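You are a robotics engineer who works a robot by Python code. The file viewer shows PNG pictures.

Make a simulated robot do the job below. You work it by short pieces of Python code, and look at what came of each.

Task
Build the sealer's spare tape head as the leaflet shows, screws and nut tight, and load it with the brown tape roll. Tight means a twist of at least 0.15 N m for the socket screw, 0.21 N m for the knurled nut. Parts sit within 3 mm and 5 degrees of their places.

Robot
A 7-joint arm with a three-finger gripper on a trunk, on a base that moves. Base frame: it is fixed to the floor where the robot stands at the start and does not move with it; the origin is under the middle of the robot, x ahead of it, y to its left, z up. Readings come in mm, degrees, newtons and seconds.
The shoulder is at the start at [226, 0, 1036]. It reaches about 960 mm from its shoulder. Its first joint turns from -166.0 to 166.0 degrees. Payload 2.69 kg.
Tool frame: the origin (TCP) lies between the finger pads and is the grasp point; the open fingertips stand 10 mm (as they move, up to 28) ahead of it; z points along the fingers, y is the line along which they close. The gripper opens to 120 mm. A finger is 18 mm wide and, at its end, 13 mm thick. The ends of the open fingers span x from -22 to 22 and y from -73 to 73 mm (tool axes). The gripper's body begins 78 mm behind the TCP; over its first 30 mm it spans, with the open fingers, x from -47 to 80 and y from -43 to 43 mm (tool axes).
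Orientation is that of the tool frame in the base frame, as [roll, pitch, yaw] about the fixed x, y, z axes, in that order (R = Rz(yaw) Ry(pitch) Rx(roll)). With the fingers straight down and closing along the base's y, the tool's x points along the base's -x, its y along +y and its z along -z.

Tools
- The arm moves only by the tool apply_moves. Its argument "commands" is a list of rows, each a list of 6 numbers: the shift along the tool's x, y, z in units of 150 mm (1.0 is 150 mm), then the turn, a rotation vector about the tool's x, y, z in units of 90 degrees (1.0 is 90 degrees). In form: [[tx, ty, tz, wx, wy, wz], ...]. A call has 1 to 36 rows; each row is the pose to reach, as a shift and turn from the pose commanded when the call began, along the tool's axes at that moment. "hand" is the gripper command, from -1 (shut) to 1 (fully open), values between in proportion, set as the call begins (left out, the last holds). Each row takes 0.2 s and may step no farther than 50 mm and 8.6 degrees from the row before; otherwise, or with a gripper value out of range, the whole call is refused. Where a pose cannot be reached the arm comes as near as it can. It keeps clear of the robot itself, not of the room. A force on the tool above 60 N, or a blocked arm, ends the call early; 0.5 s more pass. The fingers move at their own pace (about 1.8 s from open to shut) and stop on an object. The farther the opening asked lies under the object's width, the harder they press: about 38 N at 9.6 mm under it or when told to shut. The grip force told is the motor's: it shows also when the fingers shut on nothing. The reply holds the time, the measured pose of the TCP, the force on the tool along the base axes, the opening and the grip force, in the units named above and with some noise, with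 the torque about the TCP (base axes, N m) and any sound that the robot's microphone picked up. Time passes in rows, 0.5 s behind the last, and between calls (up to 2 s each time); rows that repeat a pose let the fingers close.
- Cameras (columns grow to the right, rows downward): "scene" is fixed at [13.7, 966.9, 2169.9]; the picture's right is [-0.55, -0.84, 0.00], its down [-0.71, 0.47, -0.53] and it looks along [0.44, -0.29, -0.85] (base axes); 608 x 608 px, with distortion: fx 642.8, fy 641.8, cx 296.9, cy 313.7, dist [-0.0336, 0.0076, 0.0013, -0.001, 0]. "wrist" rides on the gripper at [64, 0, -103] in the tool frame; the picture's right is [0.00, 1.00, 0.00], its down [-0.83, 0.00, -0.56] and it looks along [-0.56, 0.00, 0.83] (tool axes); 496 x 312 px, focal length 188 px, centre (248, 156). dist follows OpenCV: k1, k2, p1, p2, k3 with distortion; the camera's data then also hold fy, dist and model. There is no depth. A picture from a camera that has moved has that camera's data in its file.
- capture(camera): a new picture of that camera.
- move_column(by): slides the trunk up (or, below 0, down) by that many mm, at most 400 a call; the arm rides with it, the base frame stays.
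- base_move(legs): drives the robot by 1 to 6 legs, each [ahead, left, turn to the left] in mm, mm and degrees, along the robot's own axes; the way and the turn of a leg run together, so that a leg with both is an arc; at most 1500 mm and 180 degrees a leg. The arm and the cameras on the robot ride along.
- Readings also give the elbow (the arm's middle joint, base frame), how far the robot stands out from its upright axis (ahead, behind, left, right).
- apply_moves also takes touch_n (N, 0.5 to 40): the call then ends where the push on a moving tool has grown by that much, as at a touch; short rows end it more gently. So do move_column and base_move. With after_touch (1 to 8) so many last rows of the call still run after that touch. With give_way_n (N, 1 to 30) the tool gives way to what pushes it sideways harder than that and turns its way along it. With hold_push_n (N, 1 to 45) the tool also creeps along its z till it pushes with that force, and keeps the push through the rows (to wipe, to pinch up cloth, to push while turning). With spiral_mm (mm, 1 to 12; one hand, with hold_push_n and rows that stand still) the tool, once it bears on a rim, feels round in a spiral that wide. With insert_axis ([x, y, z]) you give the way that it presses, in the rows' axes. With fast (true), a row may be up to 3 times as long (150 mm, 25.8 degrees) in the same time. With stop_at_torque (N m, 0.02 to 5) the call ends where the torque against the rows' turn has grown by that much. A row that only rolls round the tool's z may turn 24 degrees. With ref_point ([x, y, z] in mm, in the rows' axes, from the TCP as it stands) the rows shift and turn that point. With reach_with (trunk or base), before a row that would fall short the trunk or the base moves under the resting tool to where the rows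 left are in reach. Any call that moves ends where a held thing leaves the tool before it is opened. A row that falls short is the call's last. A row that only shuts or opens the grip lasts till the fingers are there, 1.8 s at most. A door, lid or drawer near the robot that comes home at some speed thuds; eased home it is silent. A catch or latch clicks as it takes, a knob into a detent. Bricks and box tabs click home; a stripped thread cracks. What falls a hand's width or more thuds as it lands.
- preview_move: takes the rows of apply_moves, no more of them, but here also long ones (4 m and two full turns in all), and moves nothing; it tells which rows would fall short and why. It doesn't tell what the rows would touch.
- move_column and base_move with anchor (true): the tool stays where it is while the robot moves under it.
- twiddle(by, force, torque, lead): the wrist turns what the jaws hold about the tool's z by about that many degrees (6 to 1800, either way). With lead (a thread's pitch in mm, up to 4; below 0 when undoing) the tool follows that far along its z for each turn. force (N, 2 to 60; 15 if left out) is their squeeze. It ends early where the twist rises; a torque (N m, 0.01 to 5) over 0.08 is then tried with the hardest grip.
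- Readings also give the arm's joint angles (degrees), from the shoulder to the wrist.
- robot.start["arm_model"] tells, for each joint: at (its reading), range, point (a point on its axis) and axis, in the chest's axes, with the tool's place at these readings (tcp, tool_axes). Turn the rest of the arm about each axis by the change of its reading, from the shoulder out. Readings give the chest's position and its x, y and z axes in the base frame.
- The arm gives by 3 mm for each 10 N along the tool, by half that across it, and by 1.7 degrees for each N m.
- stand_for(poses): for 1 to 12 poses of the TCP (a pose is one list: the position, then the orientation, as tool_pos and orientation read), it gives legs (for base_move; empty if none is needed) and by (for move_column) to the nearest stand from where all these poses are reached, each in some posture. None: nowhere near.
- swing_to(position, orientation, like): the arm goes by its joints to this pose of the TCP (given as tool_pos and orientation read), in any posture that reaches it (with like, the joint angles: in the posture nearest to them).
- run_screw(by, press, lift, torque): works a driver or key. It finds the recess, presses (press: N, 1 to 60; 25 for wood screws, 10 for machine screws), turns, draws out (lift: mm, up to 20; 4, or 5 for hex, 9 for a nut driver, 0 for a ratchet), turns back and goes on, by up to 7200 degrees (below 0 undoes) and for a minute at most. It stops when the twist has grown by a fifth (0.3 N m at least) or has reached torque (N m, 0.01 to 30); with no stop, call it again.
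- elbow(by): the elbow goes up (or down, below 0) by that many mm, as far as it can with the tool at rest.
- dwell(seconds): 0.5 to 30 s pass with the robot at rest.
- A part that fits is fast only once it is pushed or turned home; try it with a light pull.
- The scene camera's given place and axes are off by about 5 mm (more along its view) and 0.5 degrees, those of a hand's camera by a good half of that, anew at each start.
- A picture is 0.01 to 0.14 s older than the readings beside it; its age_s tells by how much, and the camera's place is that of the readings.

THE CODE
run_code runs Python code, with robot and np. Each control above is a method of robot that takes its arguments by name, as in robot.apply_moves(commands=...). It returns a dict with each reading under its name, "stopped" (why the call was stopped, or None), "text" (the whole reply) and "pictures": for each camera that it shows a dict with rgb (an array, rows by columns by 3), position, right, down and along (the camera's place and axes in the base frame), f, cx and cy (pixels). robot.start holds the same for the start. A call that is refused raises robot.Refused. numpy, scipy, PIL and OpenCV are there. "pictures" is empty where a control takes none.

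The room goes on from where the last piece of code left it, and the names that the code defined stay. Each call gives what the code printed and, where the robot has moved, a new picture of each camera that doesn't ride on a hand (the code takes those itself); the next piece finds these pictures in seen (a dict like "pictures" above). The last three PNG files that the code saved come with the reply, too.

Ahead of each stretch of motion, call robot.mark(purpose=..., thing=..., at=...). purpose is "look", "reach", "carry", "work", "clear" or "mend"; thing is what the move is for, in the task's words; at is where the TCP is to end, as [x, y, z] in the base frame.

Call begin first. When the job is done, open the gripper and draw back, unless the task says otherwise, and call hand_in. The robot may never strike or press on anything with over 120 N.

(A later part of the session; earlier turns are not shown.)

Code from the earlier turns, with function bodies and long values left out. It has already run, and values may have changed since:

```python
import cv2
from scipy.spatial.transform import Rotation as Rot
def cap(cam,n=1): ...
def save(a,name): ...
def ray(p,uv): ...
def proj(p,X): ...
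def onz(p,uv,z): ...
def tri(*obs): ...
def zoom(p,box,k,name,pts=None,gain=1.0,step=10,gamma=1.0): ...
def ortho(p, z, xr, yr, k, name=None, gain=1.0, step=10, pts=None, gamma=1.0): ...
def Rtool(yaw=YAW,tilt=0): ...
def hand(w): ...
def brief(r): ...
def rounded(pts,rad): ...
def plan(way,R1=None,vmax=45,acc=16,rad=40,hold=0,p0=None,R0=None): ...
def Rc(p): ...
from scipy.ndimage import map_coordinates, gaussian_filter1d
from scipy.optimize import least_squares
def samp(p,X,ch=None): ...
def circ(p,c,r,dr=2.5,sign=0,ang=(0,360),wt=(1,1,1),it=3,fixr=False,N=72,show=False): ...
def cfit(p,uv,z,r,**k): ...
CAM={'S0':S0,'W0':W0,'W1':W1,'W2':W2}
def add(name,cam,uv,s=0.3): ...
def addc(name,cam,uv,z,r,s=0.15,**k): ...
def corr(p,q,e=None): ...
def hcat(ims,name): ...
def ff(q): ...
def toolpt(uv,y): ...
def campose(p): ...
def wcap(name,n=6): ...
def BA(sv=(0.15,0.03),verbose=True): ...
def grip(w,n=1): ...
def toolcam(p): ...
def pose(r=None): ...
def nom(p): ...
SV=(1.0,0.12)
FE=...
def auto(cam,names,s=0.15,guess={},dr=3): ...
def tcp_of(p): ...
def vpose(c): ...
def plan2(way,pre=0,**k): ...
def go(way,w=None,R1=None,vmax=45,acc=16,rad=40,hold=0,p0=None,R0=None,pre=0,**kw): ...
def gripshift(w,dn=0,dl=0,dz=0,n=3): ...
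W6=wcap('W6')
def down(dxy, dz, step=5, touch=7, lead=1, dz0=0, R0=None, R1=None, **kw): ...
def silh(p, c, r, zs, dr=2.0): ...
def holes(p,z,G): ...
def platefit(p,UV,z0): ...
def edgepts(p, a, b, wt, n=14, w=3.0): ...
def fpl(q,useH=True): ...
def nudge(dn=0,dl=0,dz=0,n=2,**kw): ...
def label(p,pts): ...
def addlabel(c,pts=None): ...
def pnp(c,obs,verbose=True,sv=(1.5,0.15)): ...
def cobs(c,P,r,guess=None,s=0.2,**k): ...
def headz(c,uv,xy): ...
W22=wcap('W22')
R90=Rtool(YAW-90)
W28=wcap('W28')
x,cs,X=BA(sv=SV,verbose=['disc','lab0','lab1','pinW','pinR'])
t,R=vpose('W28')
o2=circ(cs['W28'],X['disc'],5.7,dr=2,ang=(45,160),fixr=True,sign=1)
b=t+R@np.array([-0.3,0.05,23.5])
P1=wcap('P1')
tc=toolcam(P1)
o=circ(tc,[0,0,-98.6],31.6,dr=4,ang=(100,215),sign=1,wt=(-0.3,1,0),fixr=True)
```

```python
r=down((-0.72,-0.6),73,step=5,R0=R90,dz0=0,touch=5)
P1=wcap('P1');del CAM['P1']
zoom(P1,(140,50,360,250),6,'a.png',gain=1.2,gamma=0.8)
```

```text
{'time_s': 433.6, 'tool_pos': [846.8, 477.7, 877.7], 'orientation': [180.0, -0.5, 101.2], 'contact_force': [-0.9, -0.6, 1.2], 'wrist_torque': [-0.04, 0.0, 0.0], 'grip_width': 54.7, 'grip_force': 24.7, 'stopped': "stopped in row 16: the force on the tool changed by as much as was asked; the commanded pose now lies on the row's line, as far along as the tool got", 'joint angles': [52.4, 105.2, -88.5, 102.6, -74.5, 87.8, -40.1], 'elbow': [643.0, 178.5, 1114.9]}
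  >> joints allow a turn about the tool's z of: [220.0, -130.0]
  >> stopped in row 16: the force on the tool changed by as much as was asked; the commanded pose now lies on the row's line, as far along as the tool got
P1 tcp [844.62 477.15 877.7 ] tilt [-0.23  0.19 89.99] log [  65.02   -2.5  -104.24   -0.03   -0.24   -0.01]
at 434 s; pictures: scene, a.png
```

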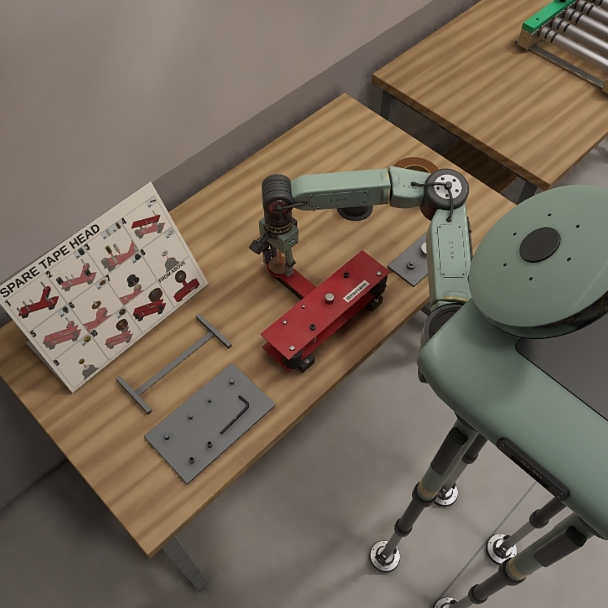

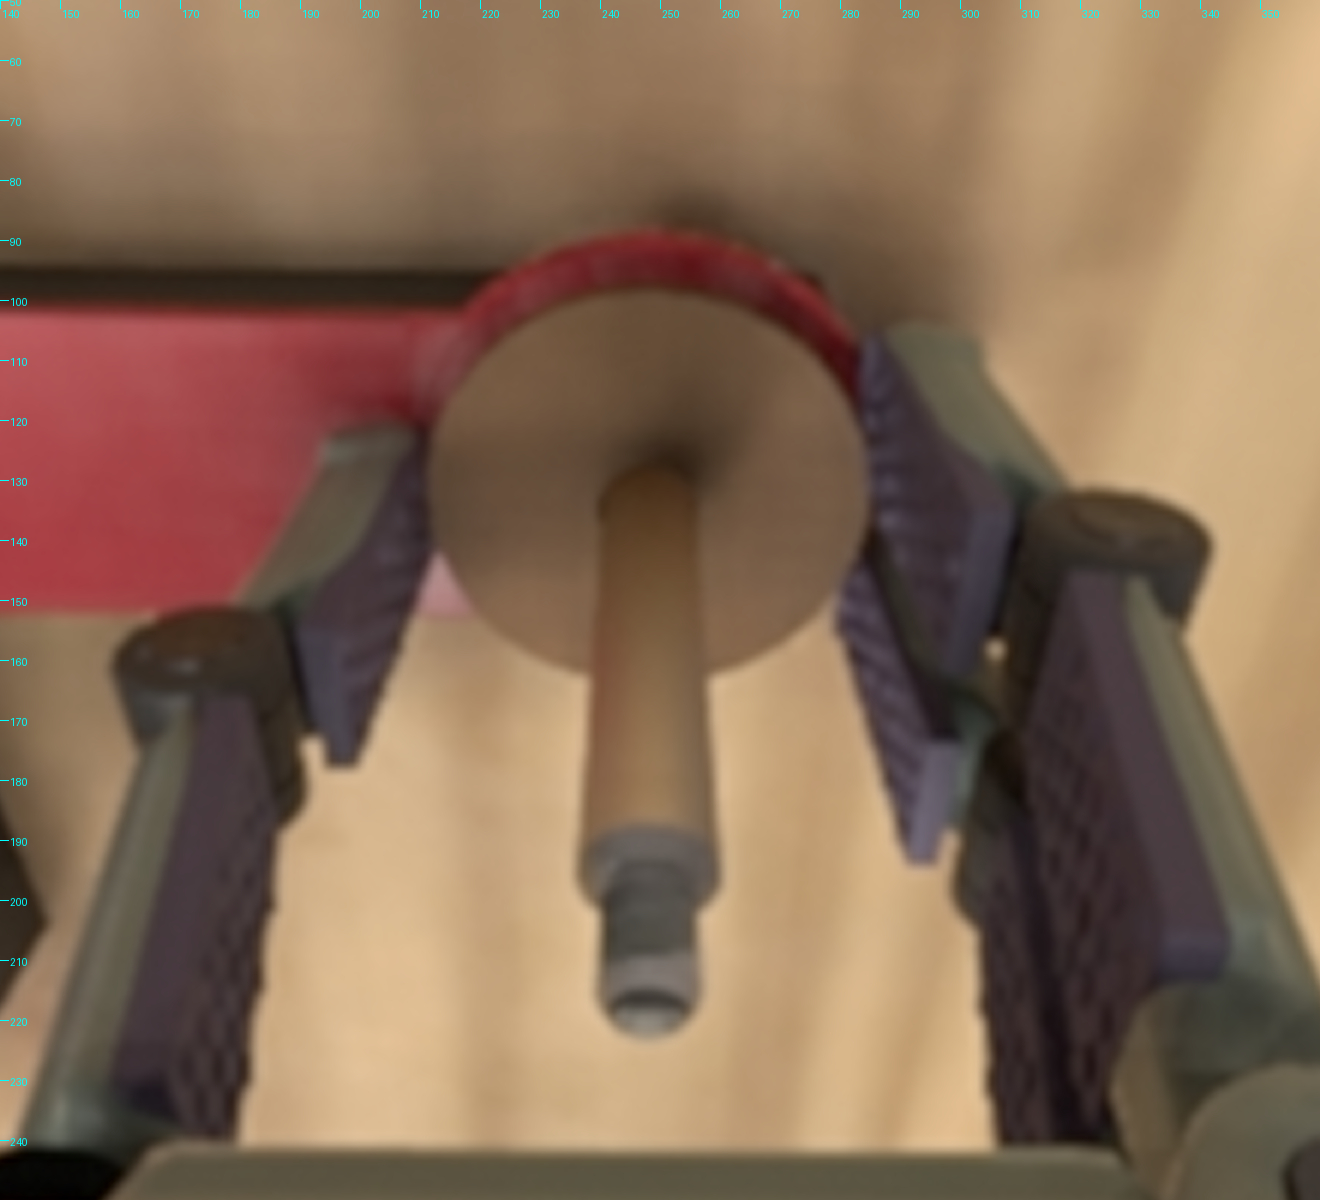

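```python
robot.mark(purpose='clear',thing='brown washer',at=[847,478,880])
r=grip(92)
P2=wcap('P2');del CAM['P2']
zoom(P2,(140,50,360,250),6,'a.png',gain=1.2,gamma=0.8)
H=X['hub'];print(H)
for c in('W12','W22','W13','W8'):
    d=H[:2]-cs[c]['position'][:2];a0=np.degrees(np.arctan2(d[1],d[0]))
    print(c,'body',silh(cs[c],H,36,np.linspace(858,870,10),dr=4)[1:],end=' ')
    for zz in(872,874,876):
        o=circ(cs[c],np.r_[H[:2],zz],36,dr=4,ang=((a0-80,a0-35),(a0+35,a0+80)),sign=1);print(zz,o['c'][:2]-H[:2],'%.1f'%o['r'],end=' ')
    o=circ(cs[c],np.r_[H[:2],824],48,dr=5,ang=(a0+85,a0+275),sign=1);print('fl',o['c'][:2]-H[:2],o['r'])
Tp=X['tape'];print(Tp)
for c in('S0','W0','W6'):
    d=Tp[:2]-cs[c]['position'][:2];a0=np.degrees(np.arctan2(d[1],d[0]))
    o=circ(cs[c],Tp,69,dr=6,ang=(a0+120,a0+240) if c=='W6' else (a0-80,a0+80));print(c,o['c']-Tp,o['r'],o['rms'])
    o=circ(cs[c],Tp,36.5,dr=3,sign=1);print(c,o['c']-Tp,o['r'],o['rms'])
hcat([zoom(W22,(70,160,160,235),9,None,gain=1.8,gamma=0.7),zoom(W6,(0,140,110,235),8,None,gain=1.3,gamma=0.8)],'b.png')
```

```text
{'time_s': 434.6, 'tool_pos': [846.8, 477.7, 877.7], 'orientation': [180.0, -0.5, 101.2], 'contact_force': [0.1, 0.0, 0.2], 'wrist_torque': [-0.01, -0.01, -0.01], 'grip_width': 91.5, 'grip_force': 0.1, 'stopped': None, 'joint angles': [52.5, 105.2, -88.5, 102.6, -74.5, 87.8, -40.1], 'elbow': [643.0, 178.5, 1114.9]}
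  >> mean force: [-0.1, 0.06, 0.18]
  >> joints allow a turn about the tool's z of: [220.0, -130.0]
P2 tcp [844.7  477.15 877.7 ] tilt [-0.22  0.19 90.  ] log [  65.     -2.4  -104.24   -0.02   -0.24   -0.  ]
[922.36 185.59 883.03]
W12 body (np.float64(0.10000000000000142), np.float64(36.5)) numpy/_core/fromnumeric.py:3860: RuntimeWarning: Mean of empty slice.
  return _methods._mean(a, axis=axis, dtype=dtype,
numpy/_core/_methods.py:144: RuntimeWarning: invalid value encountered in scalar divide
  ret = ret.dtype.type(ret / rcount)
872 [0. 0.] 36.0 874 [  1.84 -18.84] 20.0 876 [ 9.71 26.67] 67.2 fl [-7.98  6.76] 48.28023921082272
W22 body (np.float64(-0.10000000000000142), np.float64(36.5)) 872 [0. 0.] 36.0 874 [18.17  3.45] 36.5 876 [  3.76 -10.72] 23.7 fl [-6.95  4.42] 48.27498610238053
W13 body (np.float64(-0.10000000000000142), np.float64(36.5)) 872 [0. 0.] 36.0 874 [ 0.54 -0.04] 38.9 876 [-3.09  2.8 ] 38.3 fl [-9.12  7.36] 48.20332321670751
W8 body (np.float64(-0.6000000000000014), np.float64(37.0)) 872 [  2.1  -23.84] 20.1 874 [-1.03  3.1 ] 39.9 876 [-2.23  1.06] 37.7 fl [-7.41  7.74] 48.40984651515348
[890.53   4.26 865.34]
S0 [ 0.45 -0.43  0.  ] 69.3444385361251 0.2499999626674168
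S0 [ 0.07 -0.16  0.  ] 37.370851790602224 0.20614402954033922
W0 [-0.6  -0.12  0.  ] 69.2158389932815 0.18200072326124578
W0 [0.08 0.1  0.  ] 35.801855303530516 0.3634857031713266
W6 [-1.05  1.35  0.  ] 69.61172276982353 0.17627887217277632
W6 [-0.26  0.24  0.  ] 36.853013497753025 0.4110018500255478
at 435 s; pictures: scene, a.png, b.png
```

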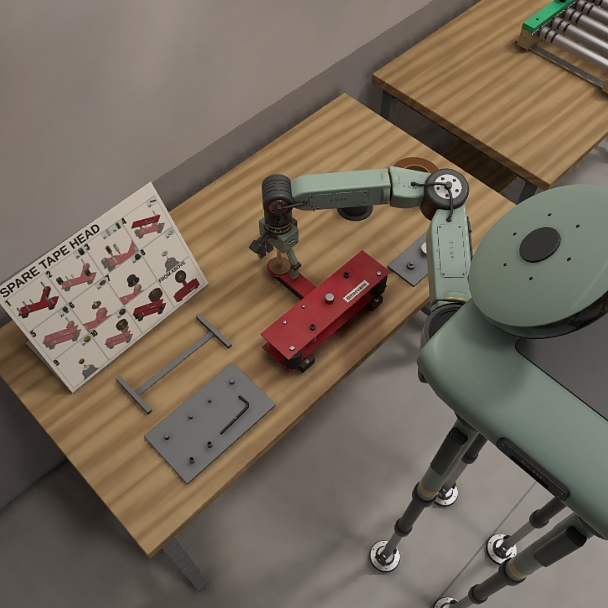

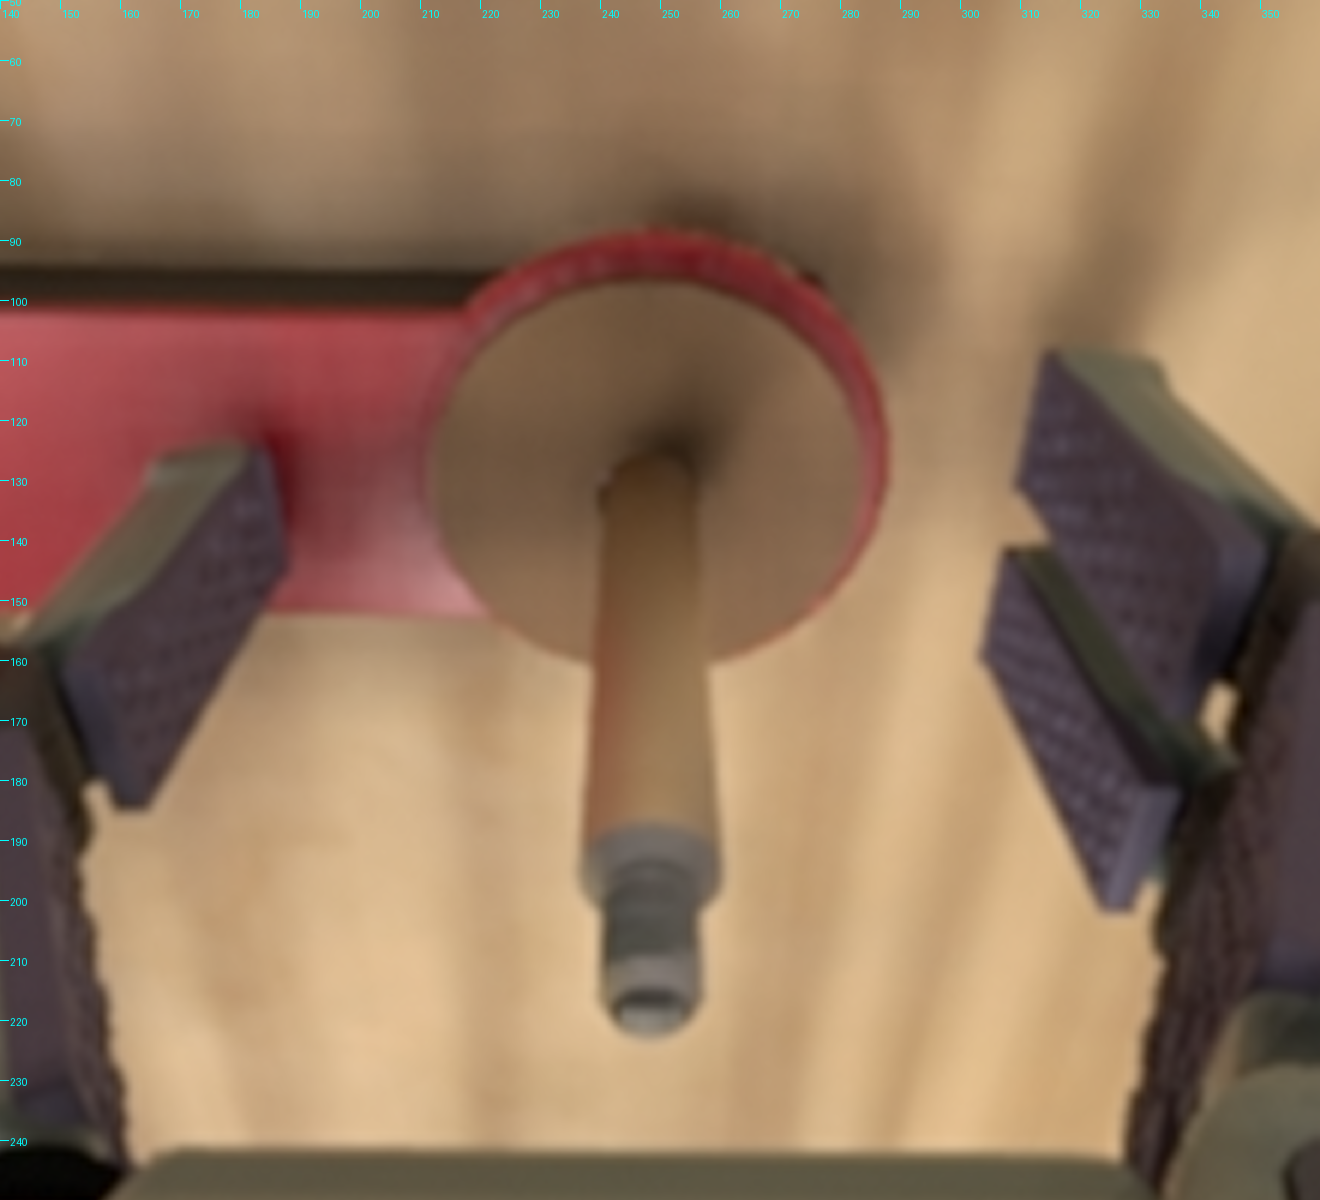

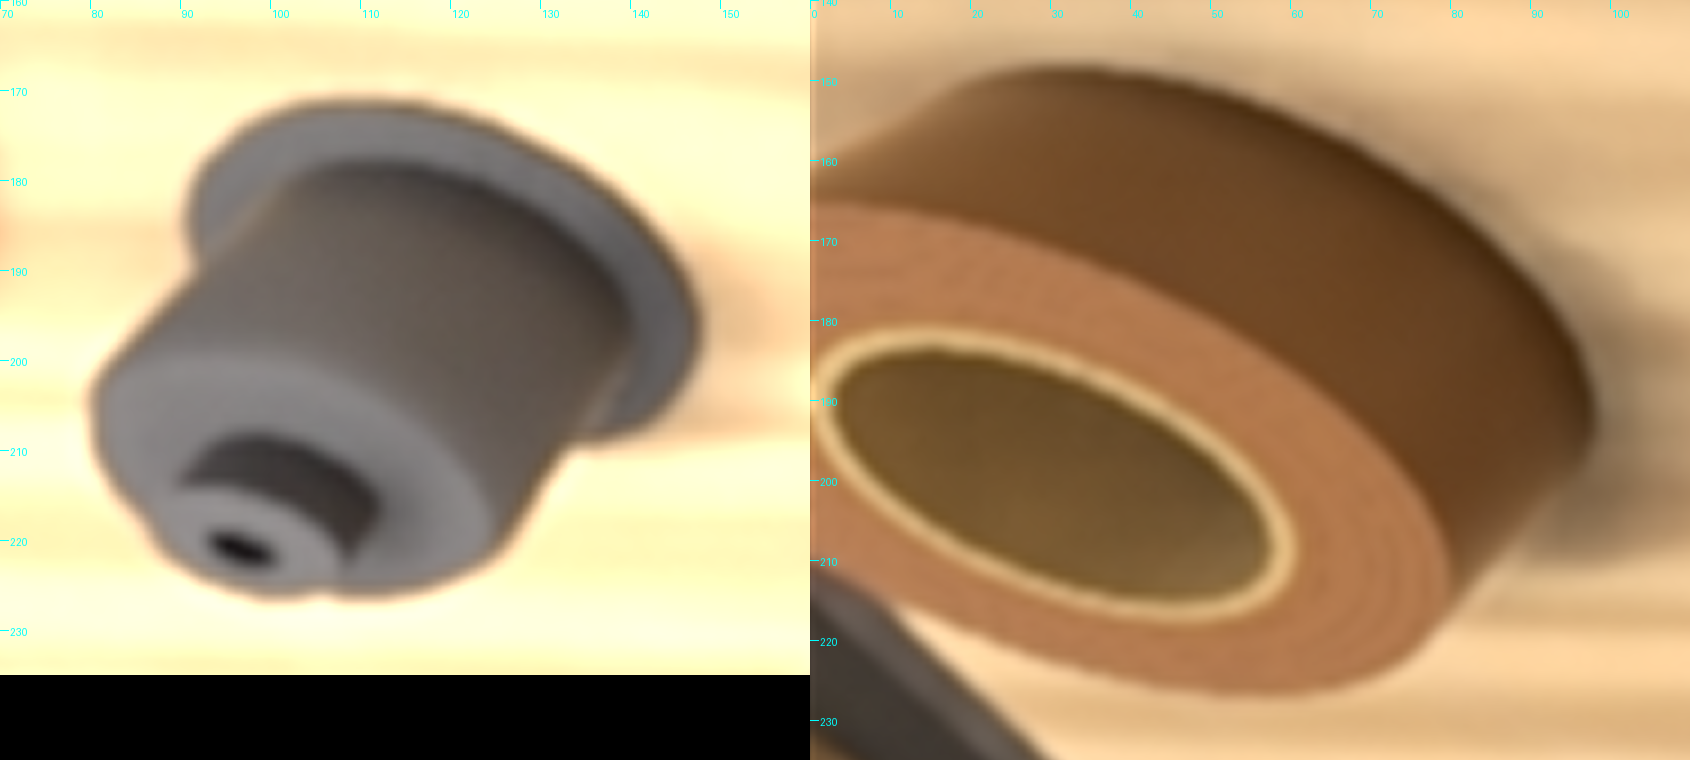

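```python
robot.mark(purpose='reach',thing='hub',at=[922,186,873])
p0,R0=pose()
a=np.r_[X['hub'][:2],0]
way=[[p0[0],p0[1],990],a+[0,0,975],a+[0,0,873]]
print(robot.preview_move(commands=plan(way,R1=R90,R0=R90,rad=40))['text'])
r=go(way,R1=R90,R0=R90,rad=40,hold=1)
W29=wcap('W29')
zoom(W29,(0,0,496,312),3.5,'a.png',step=20,gain=1.3,gamma=0.8,pts=proj(nom(W29),list(X.values())))
tc=toolcam(W29)
o=circ(tc,[0,0,10],6,dr=4,sign=1);print(o['c'],o['r'],o['rms'],o['uv'])
```

```text
every row is in reach
{'time_s': 437.7, 'tool_pos': [923.9, 186.0, 871.6], 'orientation': [179.9, -0.3, 101.3], 'contact_force': [0.4, -0.2, 0.1], 'wrist_torque': [-0.03, 0.0, -0.02], 'grip_width': 91.5, 'grip_force': 0.1, 'stopped': None, 'joint angles': [69.8, 99.0, -88.0, 78.3, -81.3, 93.7, -81.3], 'elbow': [572.6, 93.3, 1079.8]}
  >> joints allow a turn about the tool's z of: [260.0, -90.0]
W29 tcp [922.28 186.59 869.98] tilt [-0.23  0.22 90.  ] log [  65.61   -1.4  -102.86    0.09   -0.01    0.1 ]
[ 2.41 -0.92 10.  ] 6.080815024357181 0.01067377138601211 [246.3  161.85]
at 438 s; pictures: scene, a.png
```

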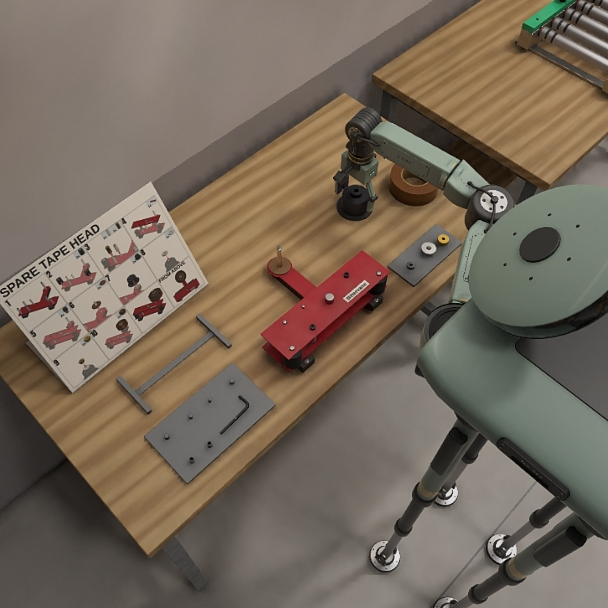

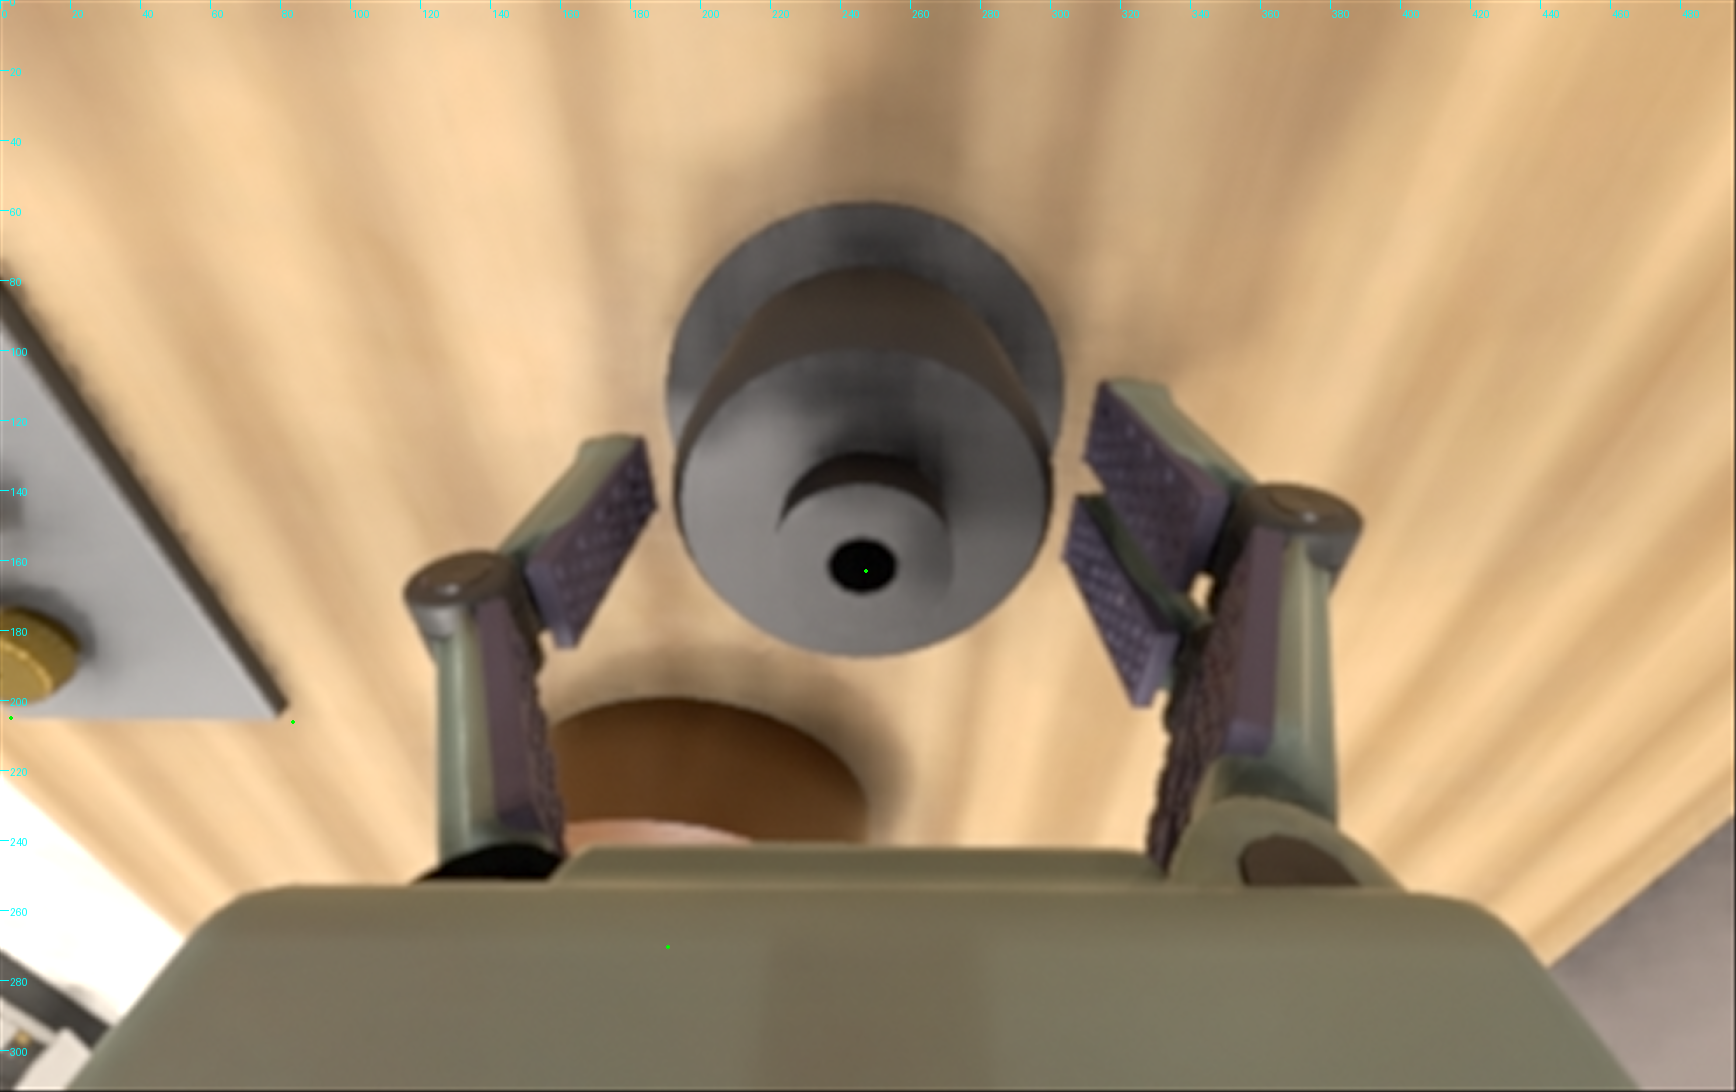

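```python
r=gripshift(60,dn=0.8,dl=-0.9,dz=0,n=4)
G=wcap('G');del CAM['G'];Gh=G
def hubfit(p):
    tc=toolcam(p)
    for zz in(10,12,14):
        o=circ(tc,onz(tc,(247.5,161),zz),6.1,dr=2,sign=1);print('bore',zz,o['c'],'%.2f %.2f'%(o['r'],o['rms']))
    for zz in(-4,-2,0):
        o=circ(tc,[0,0,zz],35.8,dr=3,ang=((-55,55),(130,230)));print('body',zz,o['c'],'%.2f %.2f'%(o['r'],o['rms']))
    for zz in(-49,-51,-53):
        o=circ(tc,[0,0,zz],48.3,dr=3,ang=(100,260));print('flange',zz,o['c'],'%.2f %.2f'%(o['r'],o['rms']))
hubfit(W29);print();hubfit(G)
zoom(G,(150,45,350,215),7,'a.png',gain=1.3,gamma=0.8)
```

```text
{'time_s': 438.6, 'tool_pos': [921.8, 184.9, 870.1], 'orientation': [179.9, -0.3, 101.3], 'contact_force': [0.3, 0.0, 0.4], 'wrist_torque': [0.07, -0.02, -0.02], 'grip_width': 74.7, 'grip_force': 28.5, 'stopped': None, 'joint angles': [70.0, 99.0, -88.0, 78.4, -81.3, 93.7, -81.3], 'elbow': [572.9, 93.4, 1079.4]}
  >> mean force: [0.03, -0.2, -0.15]
  >> joints allow a turn about the tool's z of: [260.0, -90.0]
G tcp [920.73 184.11 870.23] tilt [-0.23  0.15 90.03] log [  64.25   -1.16 -104.57    0.05   -0.06    0.13]
bore 10 [ 2.39 -0.91 10.  ] 6.05 0.06
bore 12 [ 0.95 -0.9  12.  ] 5.93 0.06
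bore 14 [-0.49 -0.88 14.  ] 5.80 0.06
body -4 [ 2.71 -1.   -4.  ] 35.18 0.07
body -2 [ 1.44 -0.98 -2.  ] 34.54 0.06
body 0 [ 0.18 -0.96  0.  ] 33.90 0.07
flange -49 [ -0.13  -0.86 -49.  ] 49.35 0.10
flange -51 [  0.72  -0.87 -51.  ] 49.99 0.10
flange -53 [  1.58  -0.88 -53.  ] 50.63 0.10

bore 10 [ 1.02 -0.42 10.  ] 6.06 0.06
bore 12 [-0.39 -0.41 12.  ] 5.94 0.06
bore 14 [-1.8  -0.41 14.  ] 5.81 0.06
body -4 [ 1.33 -0.5  -4.  ] 35.20 0.07
body -2 [ 0.09 -0.49 -2.  ] 34.56 0.06
body 0 [-1.14 -0.48  0.  ] 33.91 0.05
flange -49 [ -1.52  -0.45 -49.  ] 49.24 0.10
flange -51 [ -0.7   -0.46 -51.  ] 49.85 0.10
flange -53 [  0.14  -0.46 -53.  ] 50.49 0.10
at 439 s; pictures: scene, a.png
```

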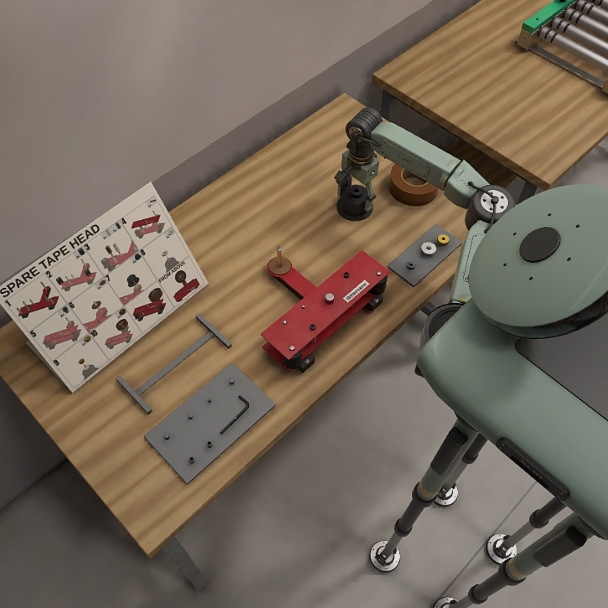

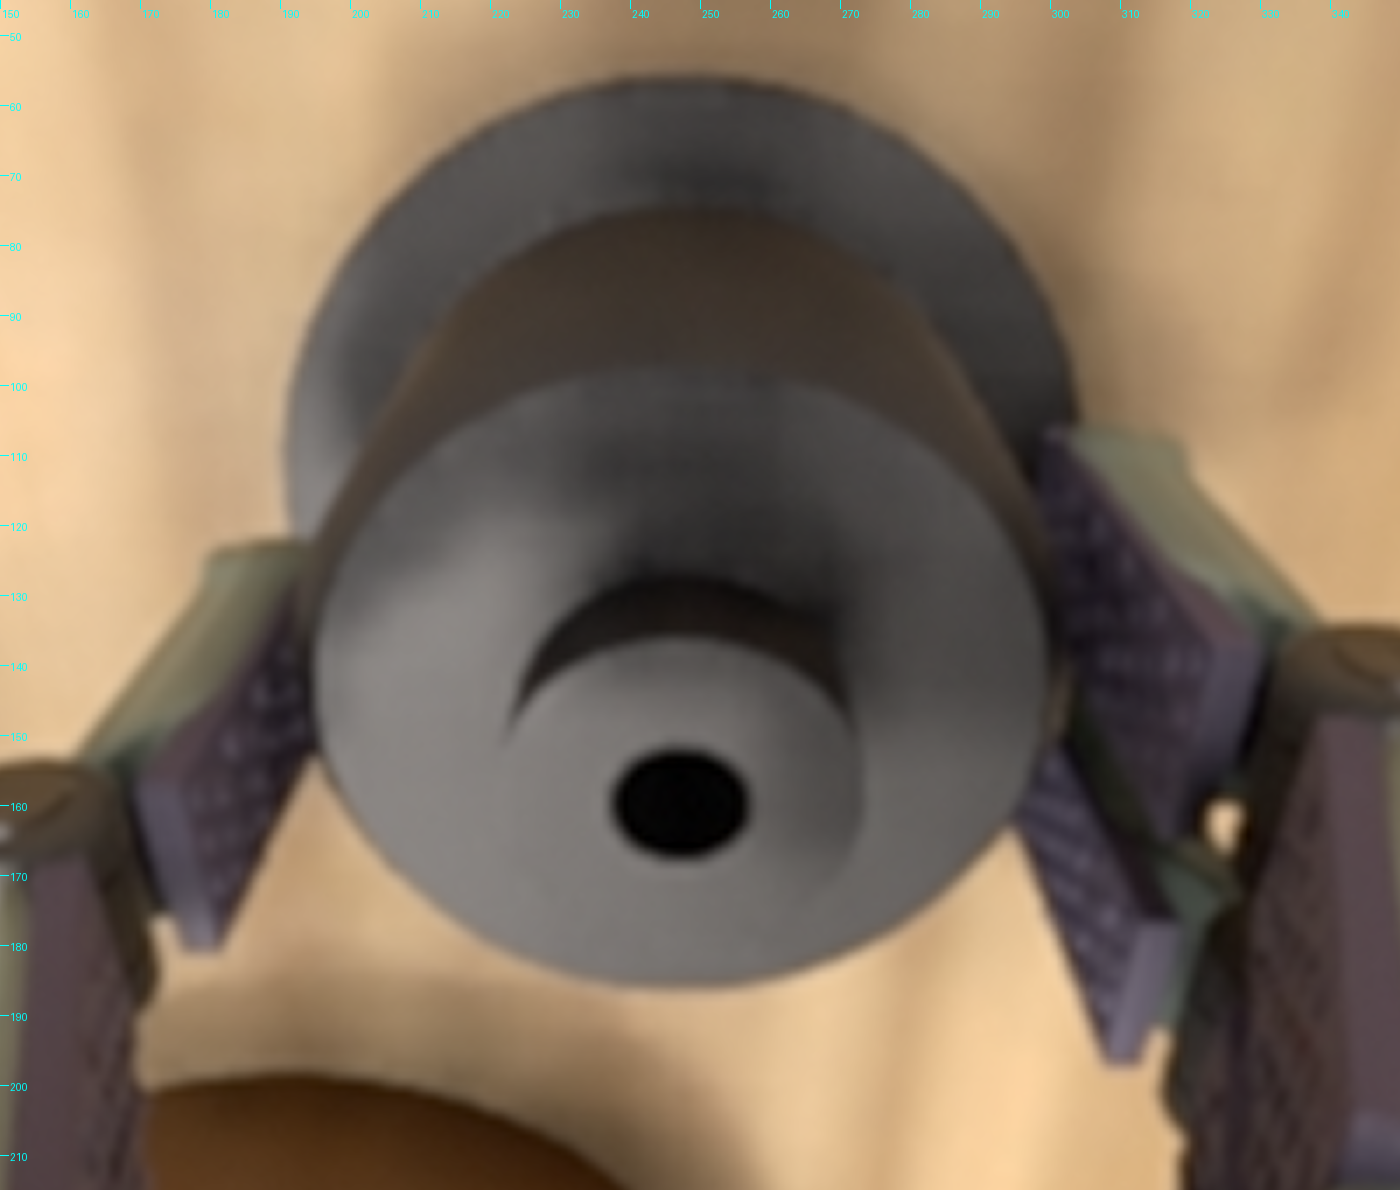

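```python
robot.mark(purpose='carry',thing='hub',at=[846,478,902])
p0,R0=pose()
t=np.array([846.3,477.6,996])
way=[[p0[0],p0[1],1005],t+[0,0,14],t]
r=go(way,R1=R90,R0=R90,rad=60,hold=2)
W30=wcap('W30')
zoom(W30,(0,0,496,312),3.5,'a.png',step=20,gain=1.2,gamma=0.8,pts=proj(nom(W30),list(X.values())))
hubfit(W30)
```

```text
{'time_s': 441.5, 'tool_pos': [848.5, 477.0, 998.1], 'orientation': [179.9, -0.3, 101.3], 'contact_force': [-0.5, 0.6, -1.6], 'wrist_torque': [-0.02, 0.0, 0.02], 'grip_width': 74.7, 'grip_force': 37.9, 'stopped': None, 'joint angles': [51.7, 113.9, -79.7, 94.1, -64.9, 97.4, -43.9], 'elbow': [632.2, 191.0, 1168.1]}
  >> mean force: [-0.13, 0.26, -2.01]
  >> joints allow a turn about the tool's z of: [220.0, -130.0]
W30 tcp [846.9  476.39 996.51] tilt [-0.38  0.3  89.91] log [  64.16   -1.79 -103.07    0.05    0.13    0.01]
bore 10 [ 0.95 -0.36 10.  ] 6.07 0.06
bore 12 [-0.46 -0.36 12.  ] 5.94 0.06
bore 14 [-1.87 -0.36 14.  ] 5.81 0.06
body -4 [ 1.26 -0.45 -4.  ] 35.18 0.05
body -2 [ 0.03 -0.43 -2.  ] 34.53 0.05
body 0 [-1.21 -0.43  0.  ] 33.89 0.04
flange -49 [ -1.56  -0.56 -49.  ] 49.09 0.09
flange -51 [ -0.72  -0.57 -51.  ] 49.72 0.09
flange -53 [  0.12  -0.58 -53.  ] 50.36 0.09
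at 442 s; pictures: scene, a.png
```

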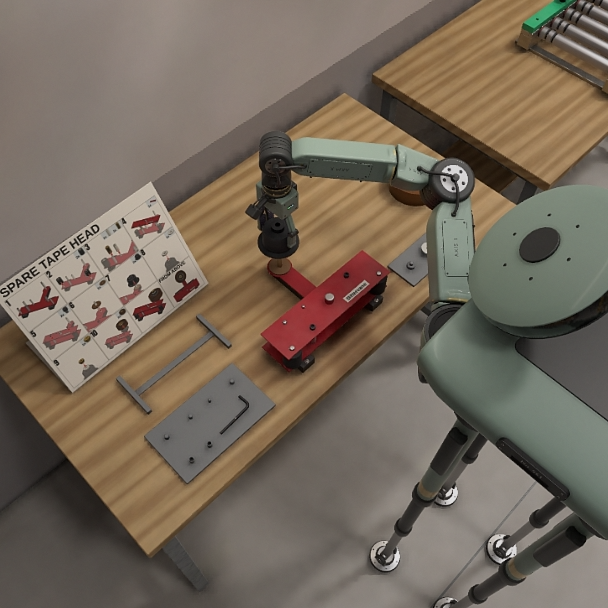

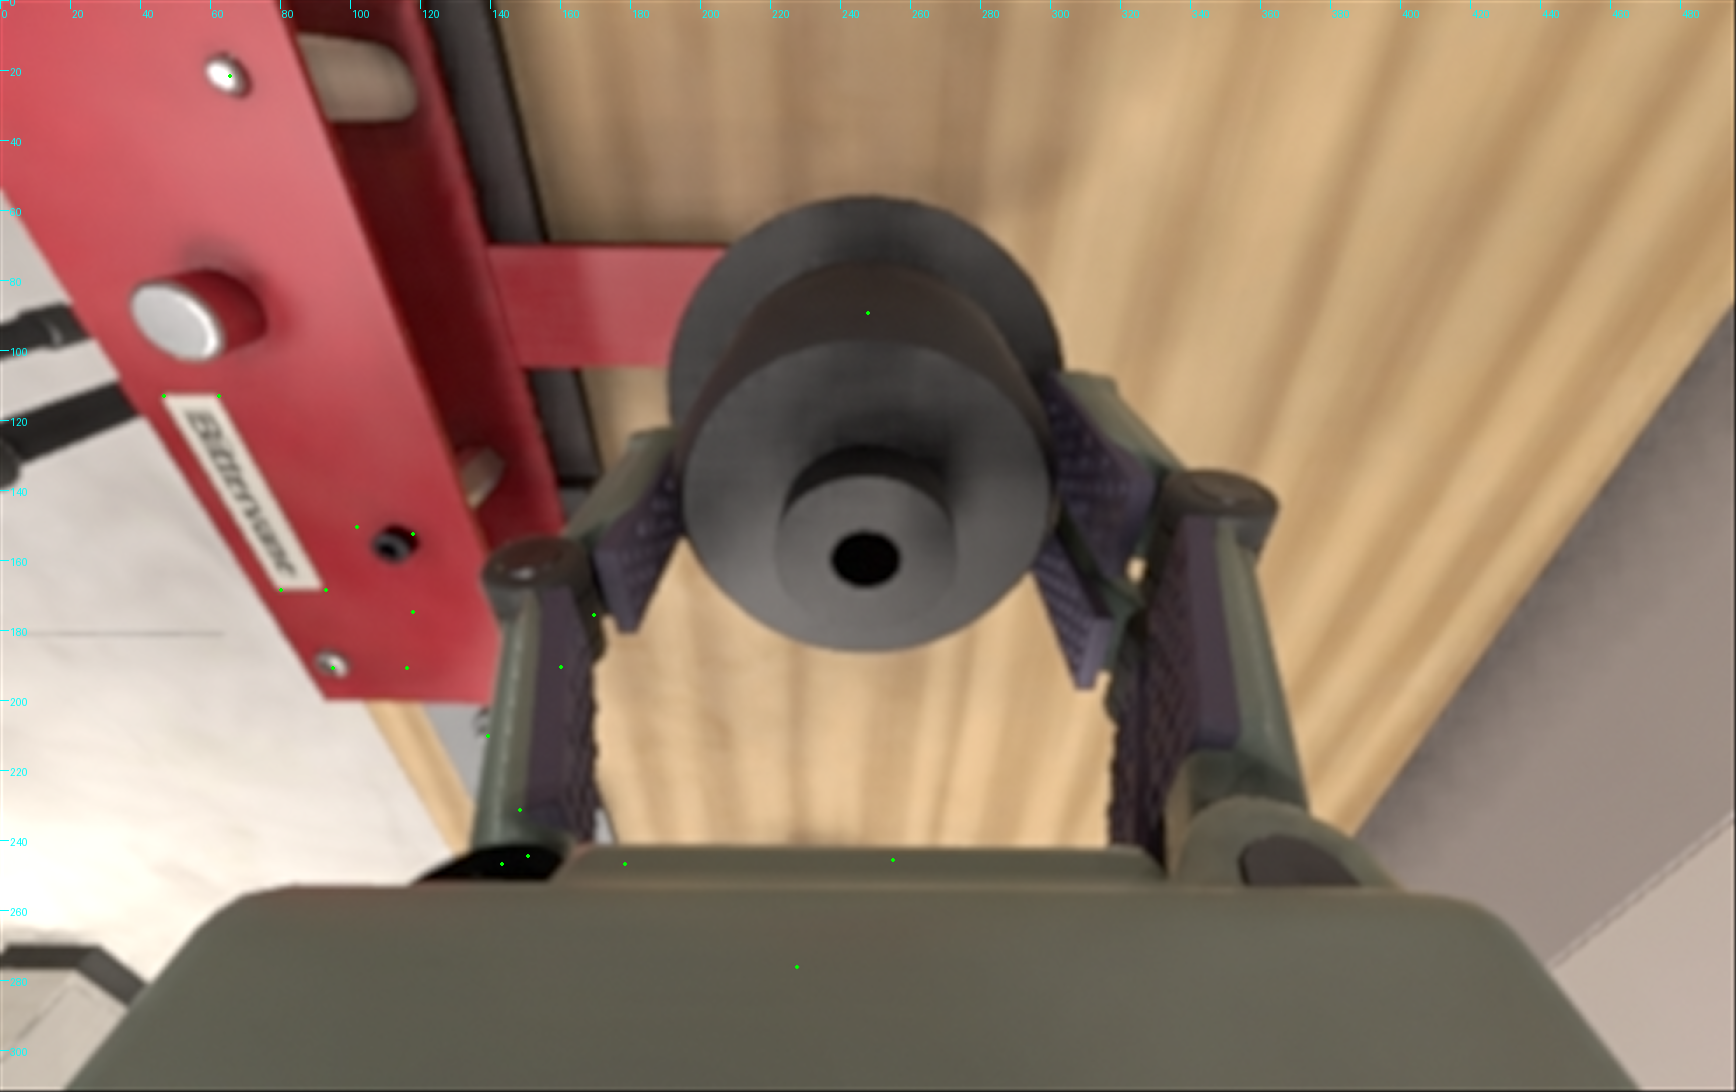

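```python
from scipy.ndimage import gaussian_filter
ZT=817.5
def hp(p):
    if '_hp' not in p:
        g=np.log(p['rgb'].mean(2)+10);p['_hp']=gaussian_filter(g,0.8)-gaussian_filter(g,5)
    return p['_hp']
def dense(ref,new,regs,obs={},sv=(1.5,0.15),wd=1.0):
    # regs: list of (polygon in ref picture, z of plane)
    from matplotlib.path import Path
def inpoly(poly):
    m=np.zeros((312,496),np.uint8);cv2.fillPoly(m,[np.array(poly,np.int32)],1);return m>0
def dense(ref,new,regs,obs={},sv=(1.5,0.15)):
    pr=cs[ref];pn=nom(CAM[new]);A=hp(CAM[ref]);B=hp(CAM[new]);Ps=[];Is=[];Ws=[]
    for poly,z in regs:
        vv,uu=np.nonzero(inpoly(poly));k=(vv%2==0)&(uu%2==0);vv,uu=vv[k],uu[k]
        d=np.array(pr['along'])+((uu-pr['cx'])/pr['f'])[:,None]*pr['right']+((vv-pr['cy'])/pr['f'])[:,None]*pr['down']
        Ps.append(pr['position']+d*((z-pr['position'][2])/d[:,2])[:,None]);Is.append(A[vv,uu])
    N=list(obs);mk=lambda e:corr(pn,np.zeros(6),e)
    def f(e):
        p=mk(e);res=[]
        for P,I in zip(Ps,Is):
            uv=proj(p,P);J=map_coordinates(B,[uv[:,1],uv[:,0]],order=1,mode='nearest');g=(I@J)/(J@J)
            res.append((g*J-I)/0.03)
        for n in N: res.append((proj(p,obs[n][0])-obs[n][1])/obs[n][2])
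        return np.r_[np.concatenate(res),e[:3]/sv[0],e[3:]/sv[1]]
    s=least_squares(f,np.zeros(6),loss='soft_l1',f_scale=1.0,diff_step=None,x_scale=[1,1,1,.2,.2,.2])
    cs[new]=mk(s.x);t,R=tcp_of(cs[new]);print(new,'pose',t,Rot.from_matrix(R90.T@R).as_rotvec(degrees=True),'corr',s.x,'rms',s.fun.std(),np.sqrt(np.diag(np.linalg.inv(s.jac.T@s.jac))))
    return t,R
pts=label(W30,[np.array(q,float) for q in[(79.7,168.6),(45.8,112.3),(62.5,112.5),(93.3,168.8)]]);pts=label(W30,pts)
ob={'lab%d'%i:(X['lab%d'%i],pts[i],0.2) for i in range(4)}
t,R=pnp('W30',dict(ob,pinW=(X['pinW'],(64.3,21.5),.4),pinR=(X['pinR'],(95,189.5),.6)));print(Rot.from_matrix(R90.T@R).as_rotvec(degrees=True))
REG=[([(310,6),(488,6),(488,105),(420,195),(385,130),(320,90)],ZT),([(165,6),(300,6),(300,45),(175,45)],ZT),([(6,70),(60,70),(135,205),(85,208),(6,105)],907),([(150,66),(195,66),(185,122),(150,122)],845.8)]
t,R=dense('W28','W30',REG,ob)
print('W28',vpose('W28')[0],Rot.from_matrix(R90.T@vpose('W28')[1]).as_rotvec(degrees=True))
b=t+R@np.array([0.55,-0.55,53]);print(b,X['disc'][:2]-b[:2])
```

```text
W30 pose [847.96 476.74 996.94] [-0.36  0.19 89.88] corr [ 0.89  0.17  0.34 -0.07 -0.07  0.03] res {'lab0': [0.4, 0.0], 'lab1': [0.2, 0.0], 'lab2': [-0.1, -0.0], 'lab3': [-0.4, -0.0], 'pinW': [0.0, -0.2], 'pinR': [-0.5, 0.9]}
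[-0.11  0.35 -0.12]
W30 pose [848.27 476.7  997.21] [-0.03  0.55 -0.2 ] corr [ 1.34 -0.21  0.83  0.11  0.05  0.11] rms 1.0867402070519532 [0.18 0.2  0.08 0.04 0.02 0.03]
W28 [848.37 478.6  968.92] [-0.09  0.44 -0.11]
[847.54 477.63 944.22] [-1.03  0.68]
at 442 s; pictures: none, as the robot has not moved
```

```python
r=down((-1.25,0.3),100,step=5,R0=R90,dz0=5,touch=6)
P1=wcap('P1');del CAM['P1']
zoom(P1,(0,0,496,312),3.5,'a.png',gain=1.2,gamma=0.8,step=20)
```

```text
{'time_s': 446.2, 'tool_pos': [847.7, 476.9, 904.8], 'orientation': [179.9, -0.3, 101.3], 'contact_force': [0.8, -0.4, -0.3], 'wrist_torque': [-0.01, -0.06, 0.0], 'grip_width': 74.7, 'grip_force': 38.0, 'stopped': "stopped in row 20: the force on the tool changed by as much as was asked; the commanded pose now lies on the row's line, as far along as the tool got", 'joint angles': [52.5, 107.5, -86.5, 101.3, -71.9, 89.6, -40.9], 'elbow': [639.1, 177.2, 1131.3]}
  >> joints allow a turn about the tool's z of: [220.0, -130.0]
  >> stopped in row 20: the force on the tool changed by as much as was asked; the commanded pose now lies on the row's line, as far along as the tool got
P1 tcp [845.83 477.3  904.1 ] tilt [-0.4   0.16 89.89] log [  65.34   -2.07 -103.86   -0.05    0.06   -0.01]
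at 446 s; pictures: scene, a.png
```

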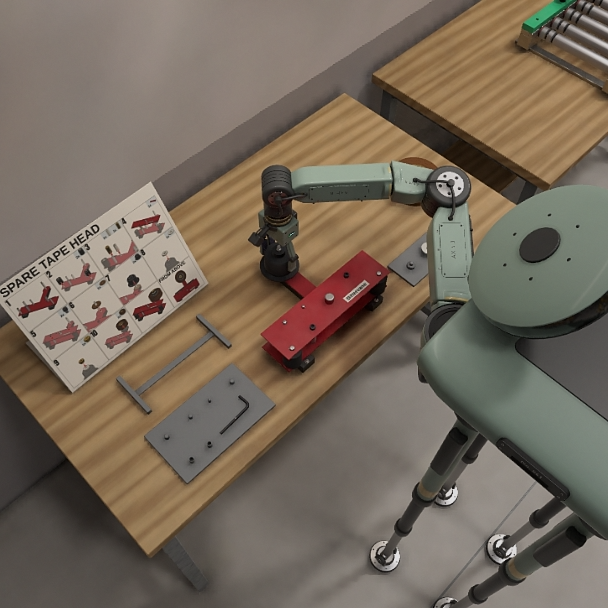

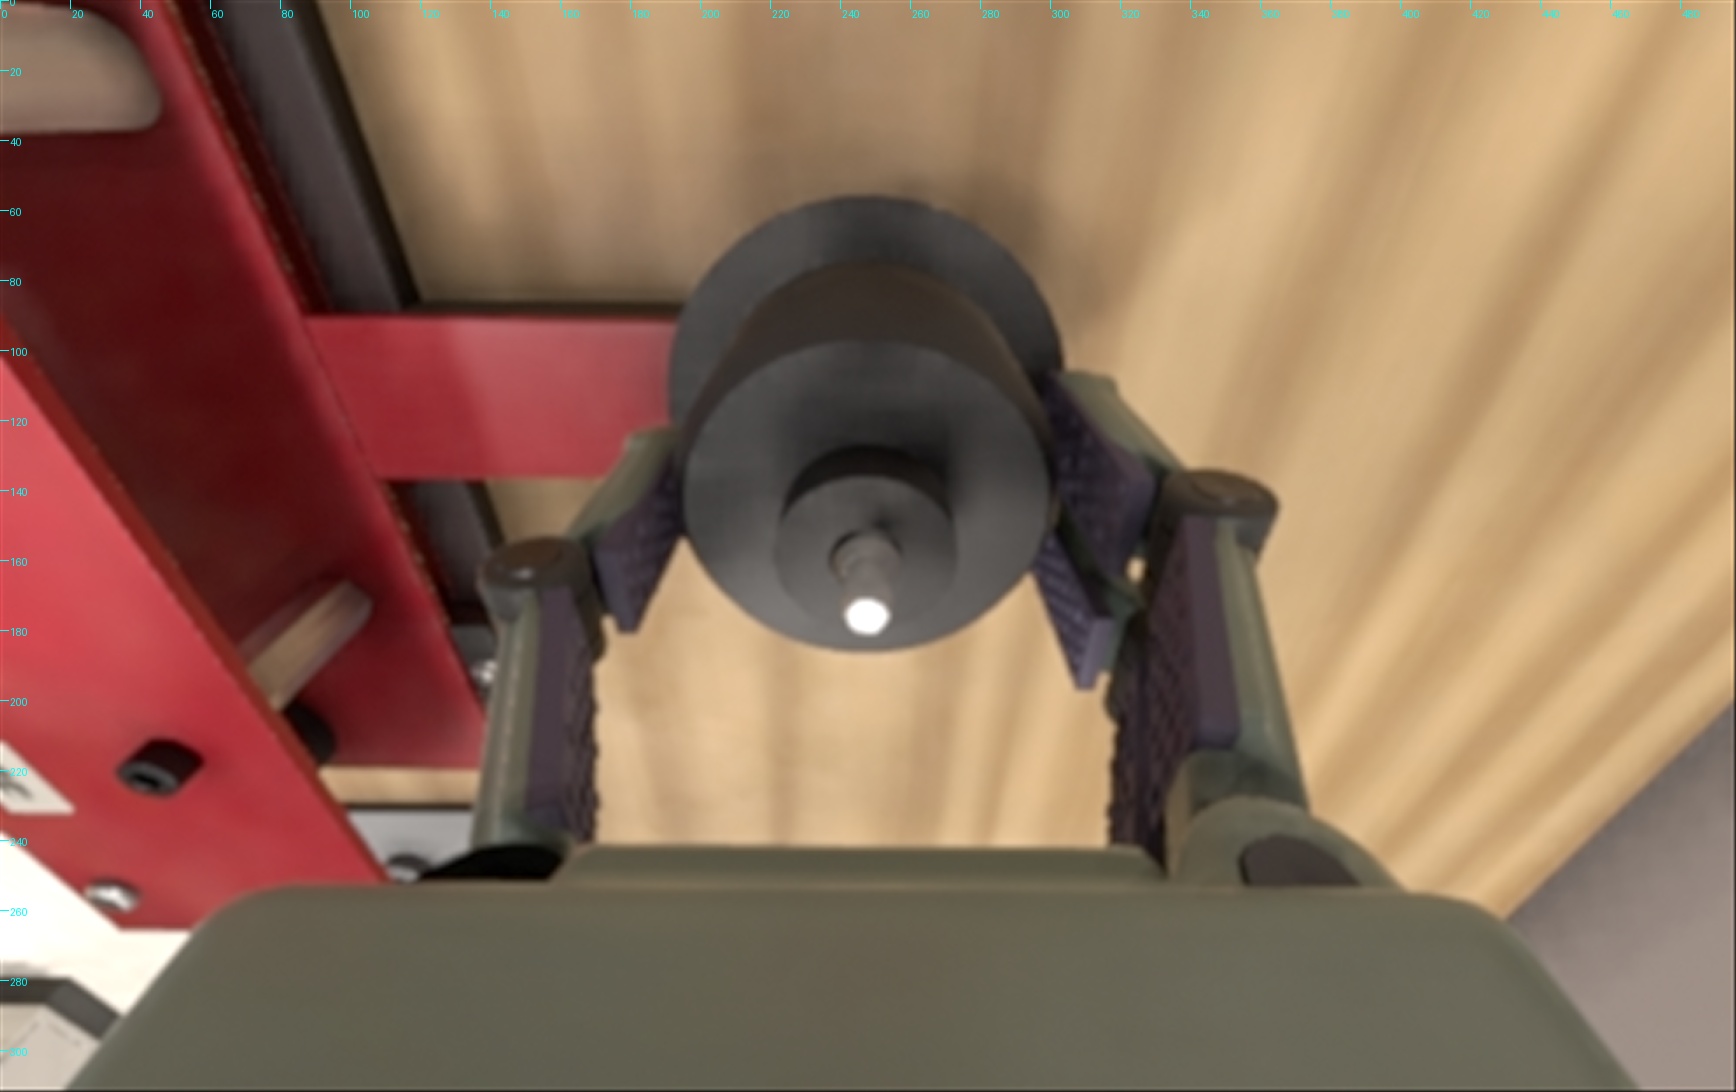

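```python
robot.mark(purpose='clear',thing='hub',at=[846,478,906])
r=grip(86)
P2=wcap('P2');del CAM['P2']
for p in(P1,P2):
    tc=toolcam(p);o=circ(tc,[0,0,-2],35,dr=3,ang=((-55,-15),(15,55),(130,230)));print(o['c'],o['r'])
    o=circ(tc,[0,0,-51.3],49.8,dr=3,ang=(100,260));print(o['c'],o['r'])
zoom(P2,(150,45,350,215),7,'b.png',gain=1.3,gamma=0.8)
robot.mark(purpose='reach',thing='white washer',at=[688,121,863])
p0,R0=pose()
a=np.r_[X['ww'][:2],0]
way=[[p0[0],p0[1],985],a+[0,0,975],a+[0,0,890]]
r=go(way,R1=R90,R0=R90,rad=40,hold=1)
W31=wcap('W31')
zoom(W31,(0,0,496,312),3.5,'a.png',step=20,pts=proj(nom(W31),list(X.values())))
```

```text
{'time_s': 446.8, 'tool_pos': [845.9, 477.4, 905.0], 'orientation': [179.9, -0.3, 101.3], 'contact_force': [-0.6, -0.4, 0.6], 'wrist_torque': [0.04, -0.04, 0.02], 'grip_width': 86.0, 'grip_force': 0.2, 'stopped': None, 'joint angles': [52.5, 107.6, -86.5, 101.5, -71.9, 89.6, -40.8], 'elbow': [639.1, 177.2, 1131.3]}
  >> mean force: [0.12, -0.18, 0.22]
  >> joints allow a turn about the tool's z of: [220.0, -130.0]
P2 tcp [844.67 478.62 904.32] tilt [-0.37  0.17 90.  ] log [  66.07   -1.1  -103.86   -0.03    0.04    0.1 ]
[ 0.03 -0.46 -2.  ] 34.50782763776978
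[ -0.51  -0.51 -51.3 ] 49.96009441439024
[ 0.99  0.46 -2.  ] 34.51809501238706
[  0.48   0.36 -51.3 ] 50.0019436469386
{'time_s': 450.0, 'tool_pos': [689.7, 120.5, 889.1], 'orientation': [179.9, -0.3, 101.3], 'contact_force': [-0.7, 0.1, 0.1], 'wrist_torque': [-0.02, -0.04, -0.05], 'grip_width': 85.5, 'grip_force': 0.1, 'stopped': None, 'joint angles': [109.7, 101.3, -80.2, 117.5, -75.1, 93.2, -81.1], 'elbow': [342.7, 30.0, 1097.5]}
  >> joints allow a turn about the tool's z of: [90.0, -90.0]
W31 tcp [689.49 120.23 889.32] tilt [-0.33  0.2  89.91] log [  64.4    -0.42 -104.77    0.02    0.04    0.01]
at 450 s; pictures: scene, b.png, a.png
```

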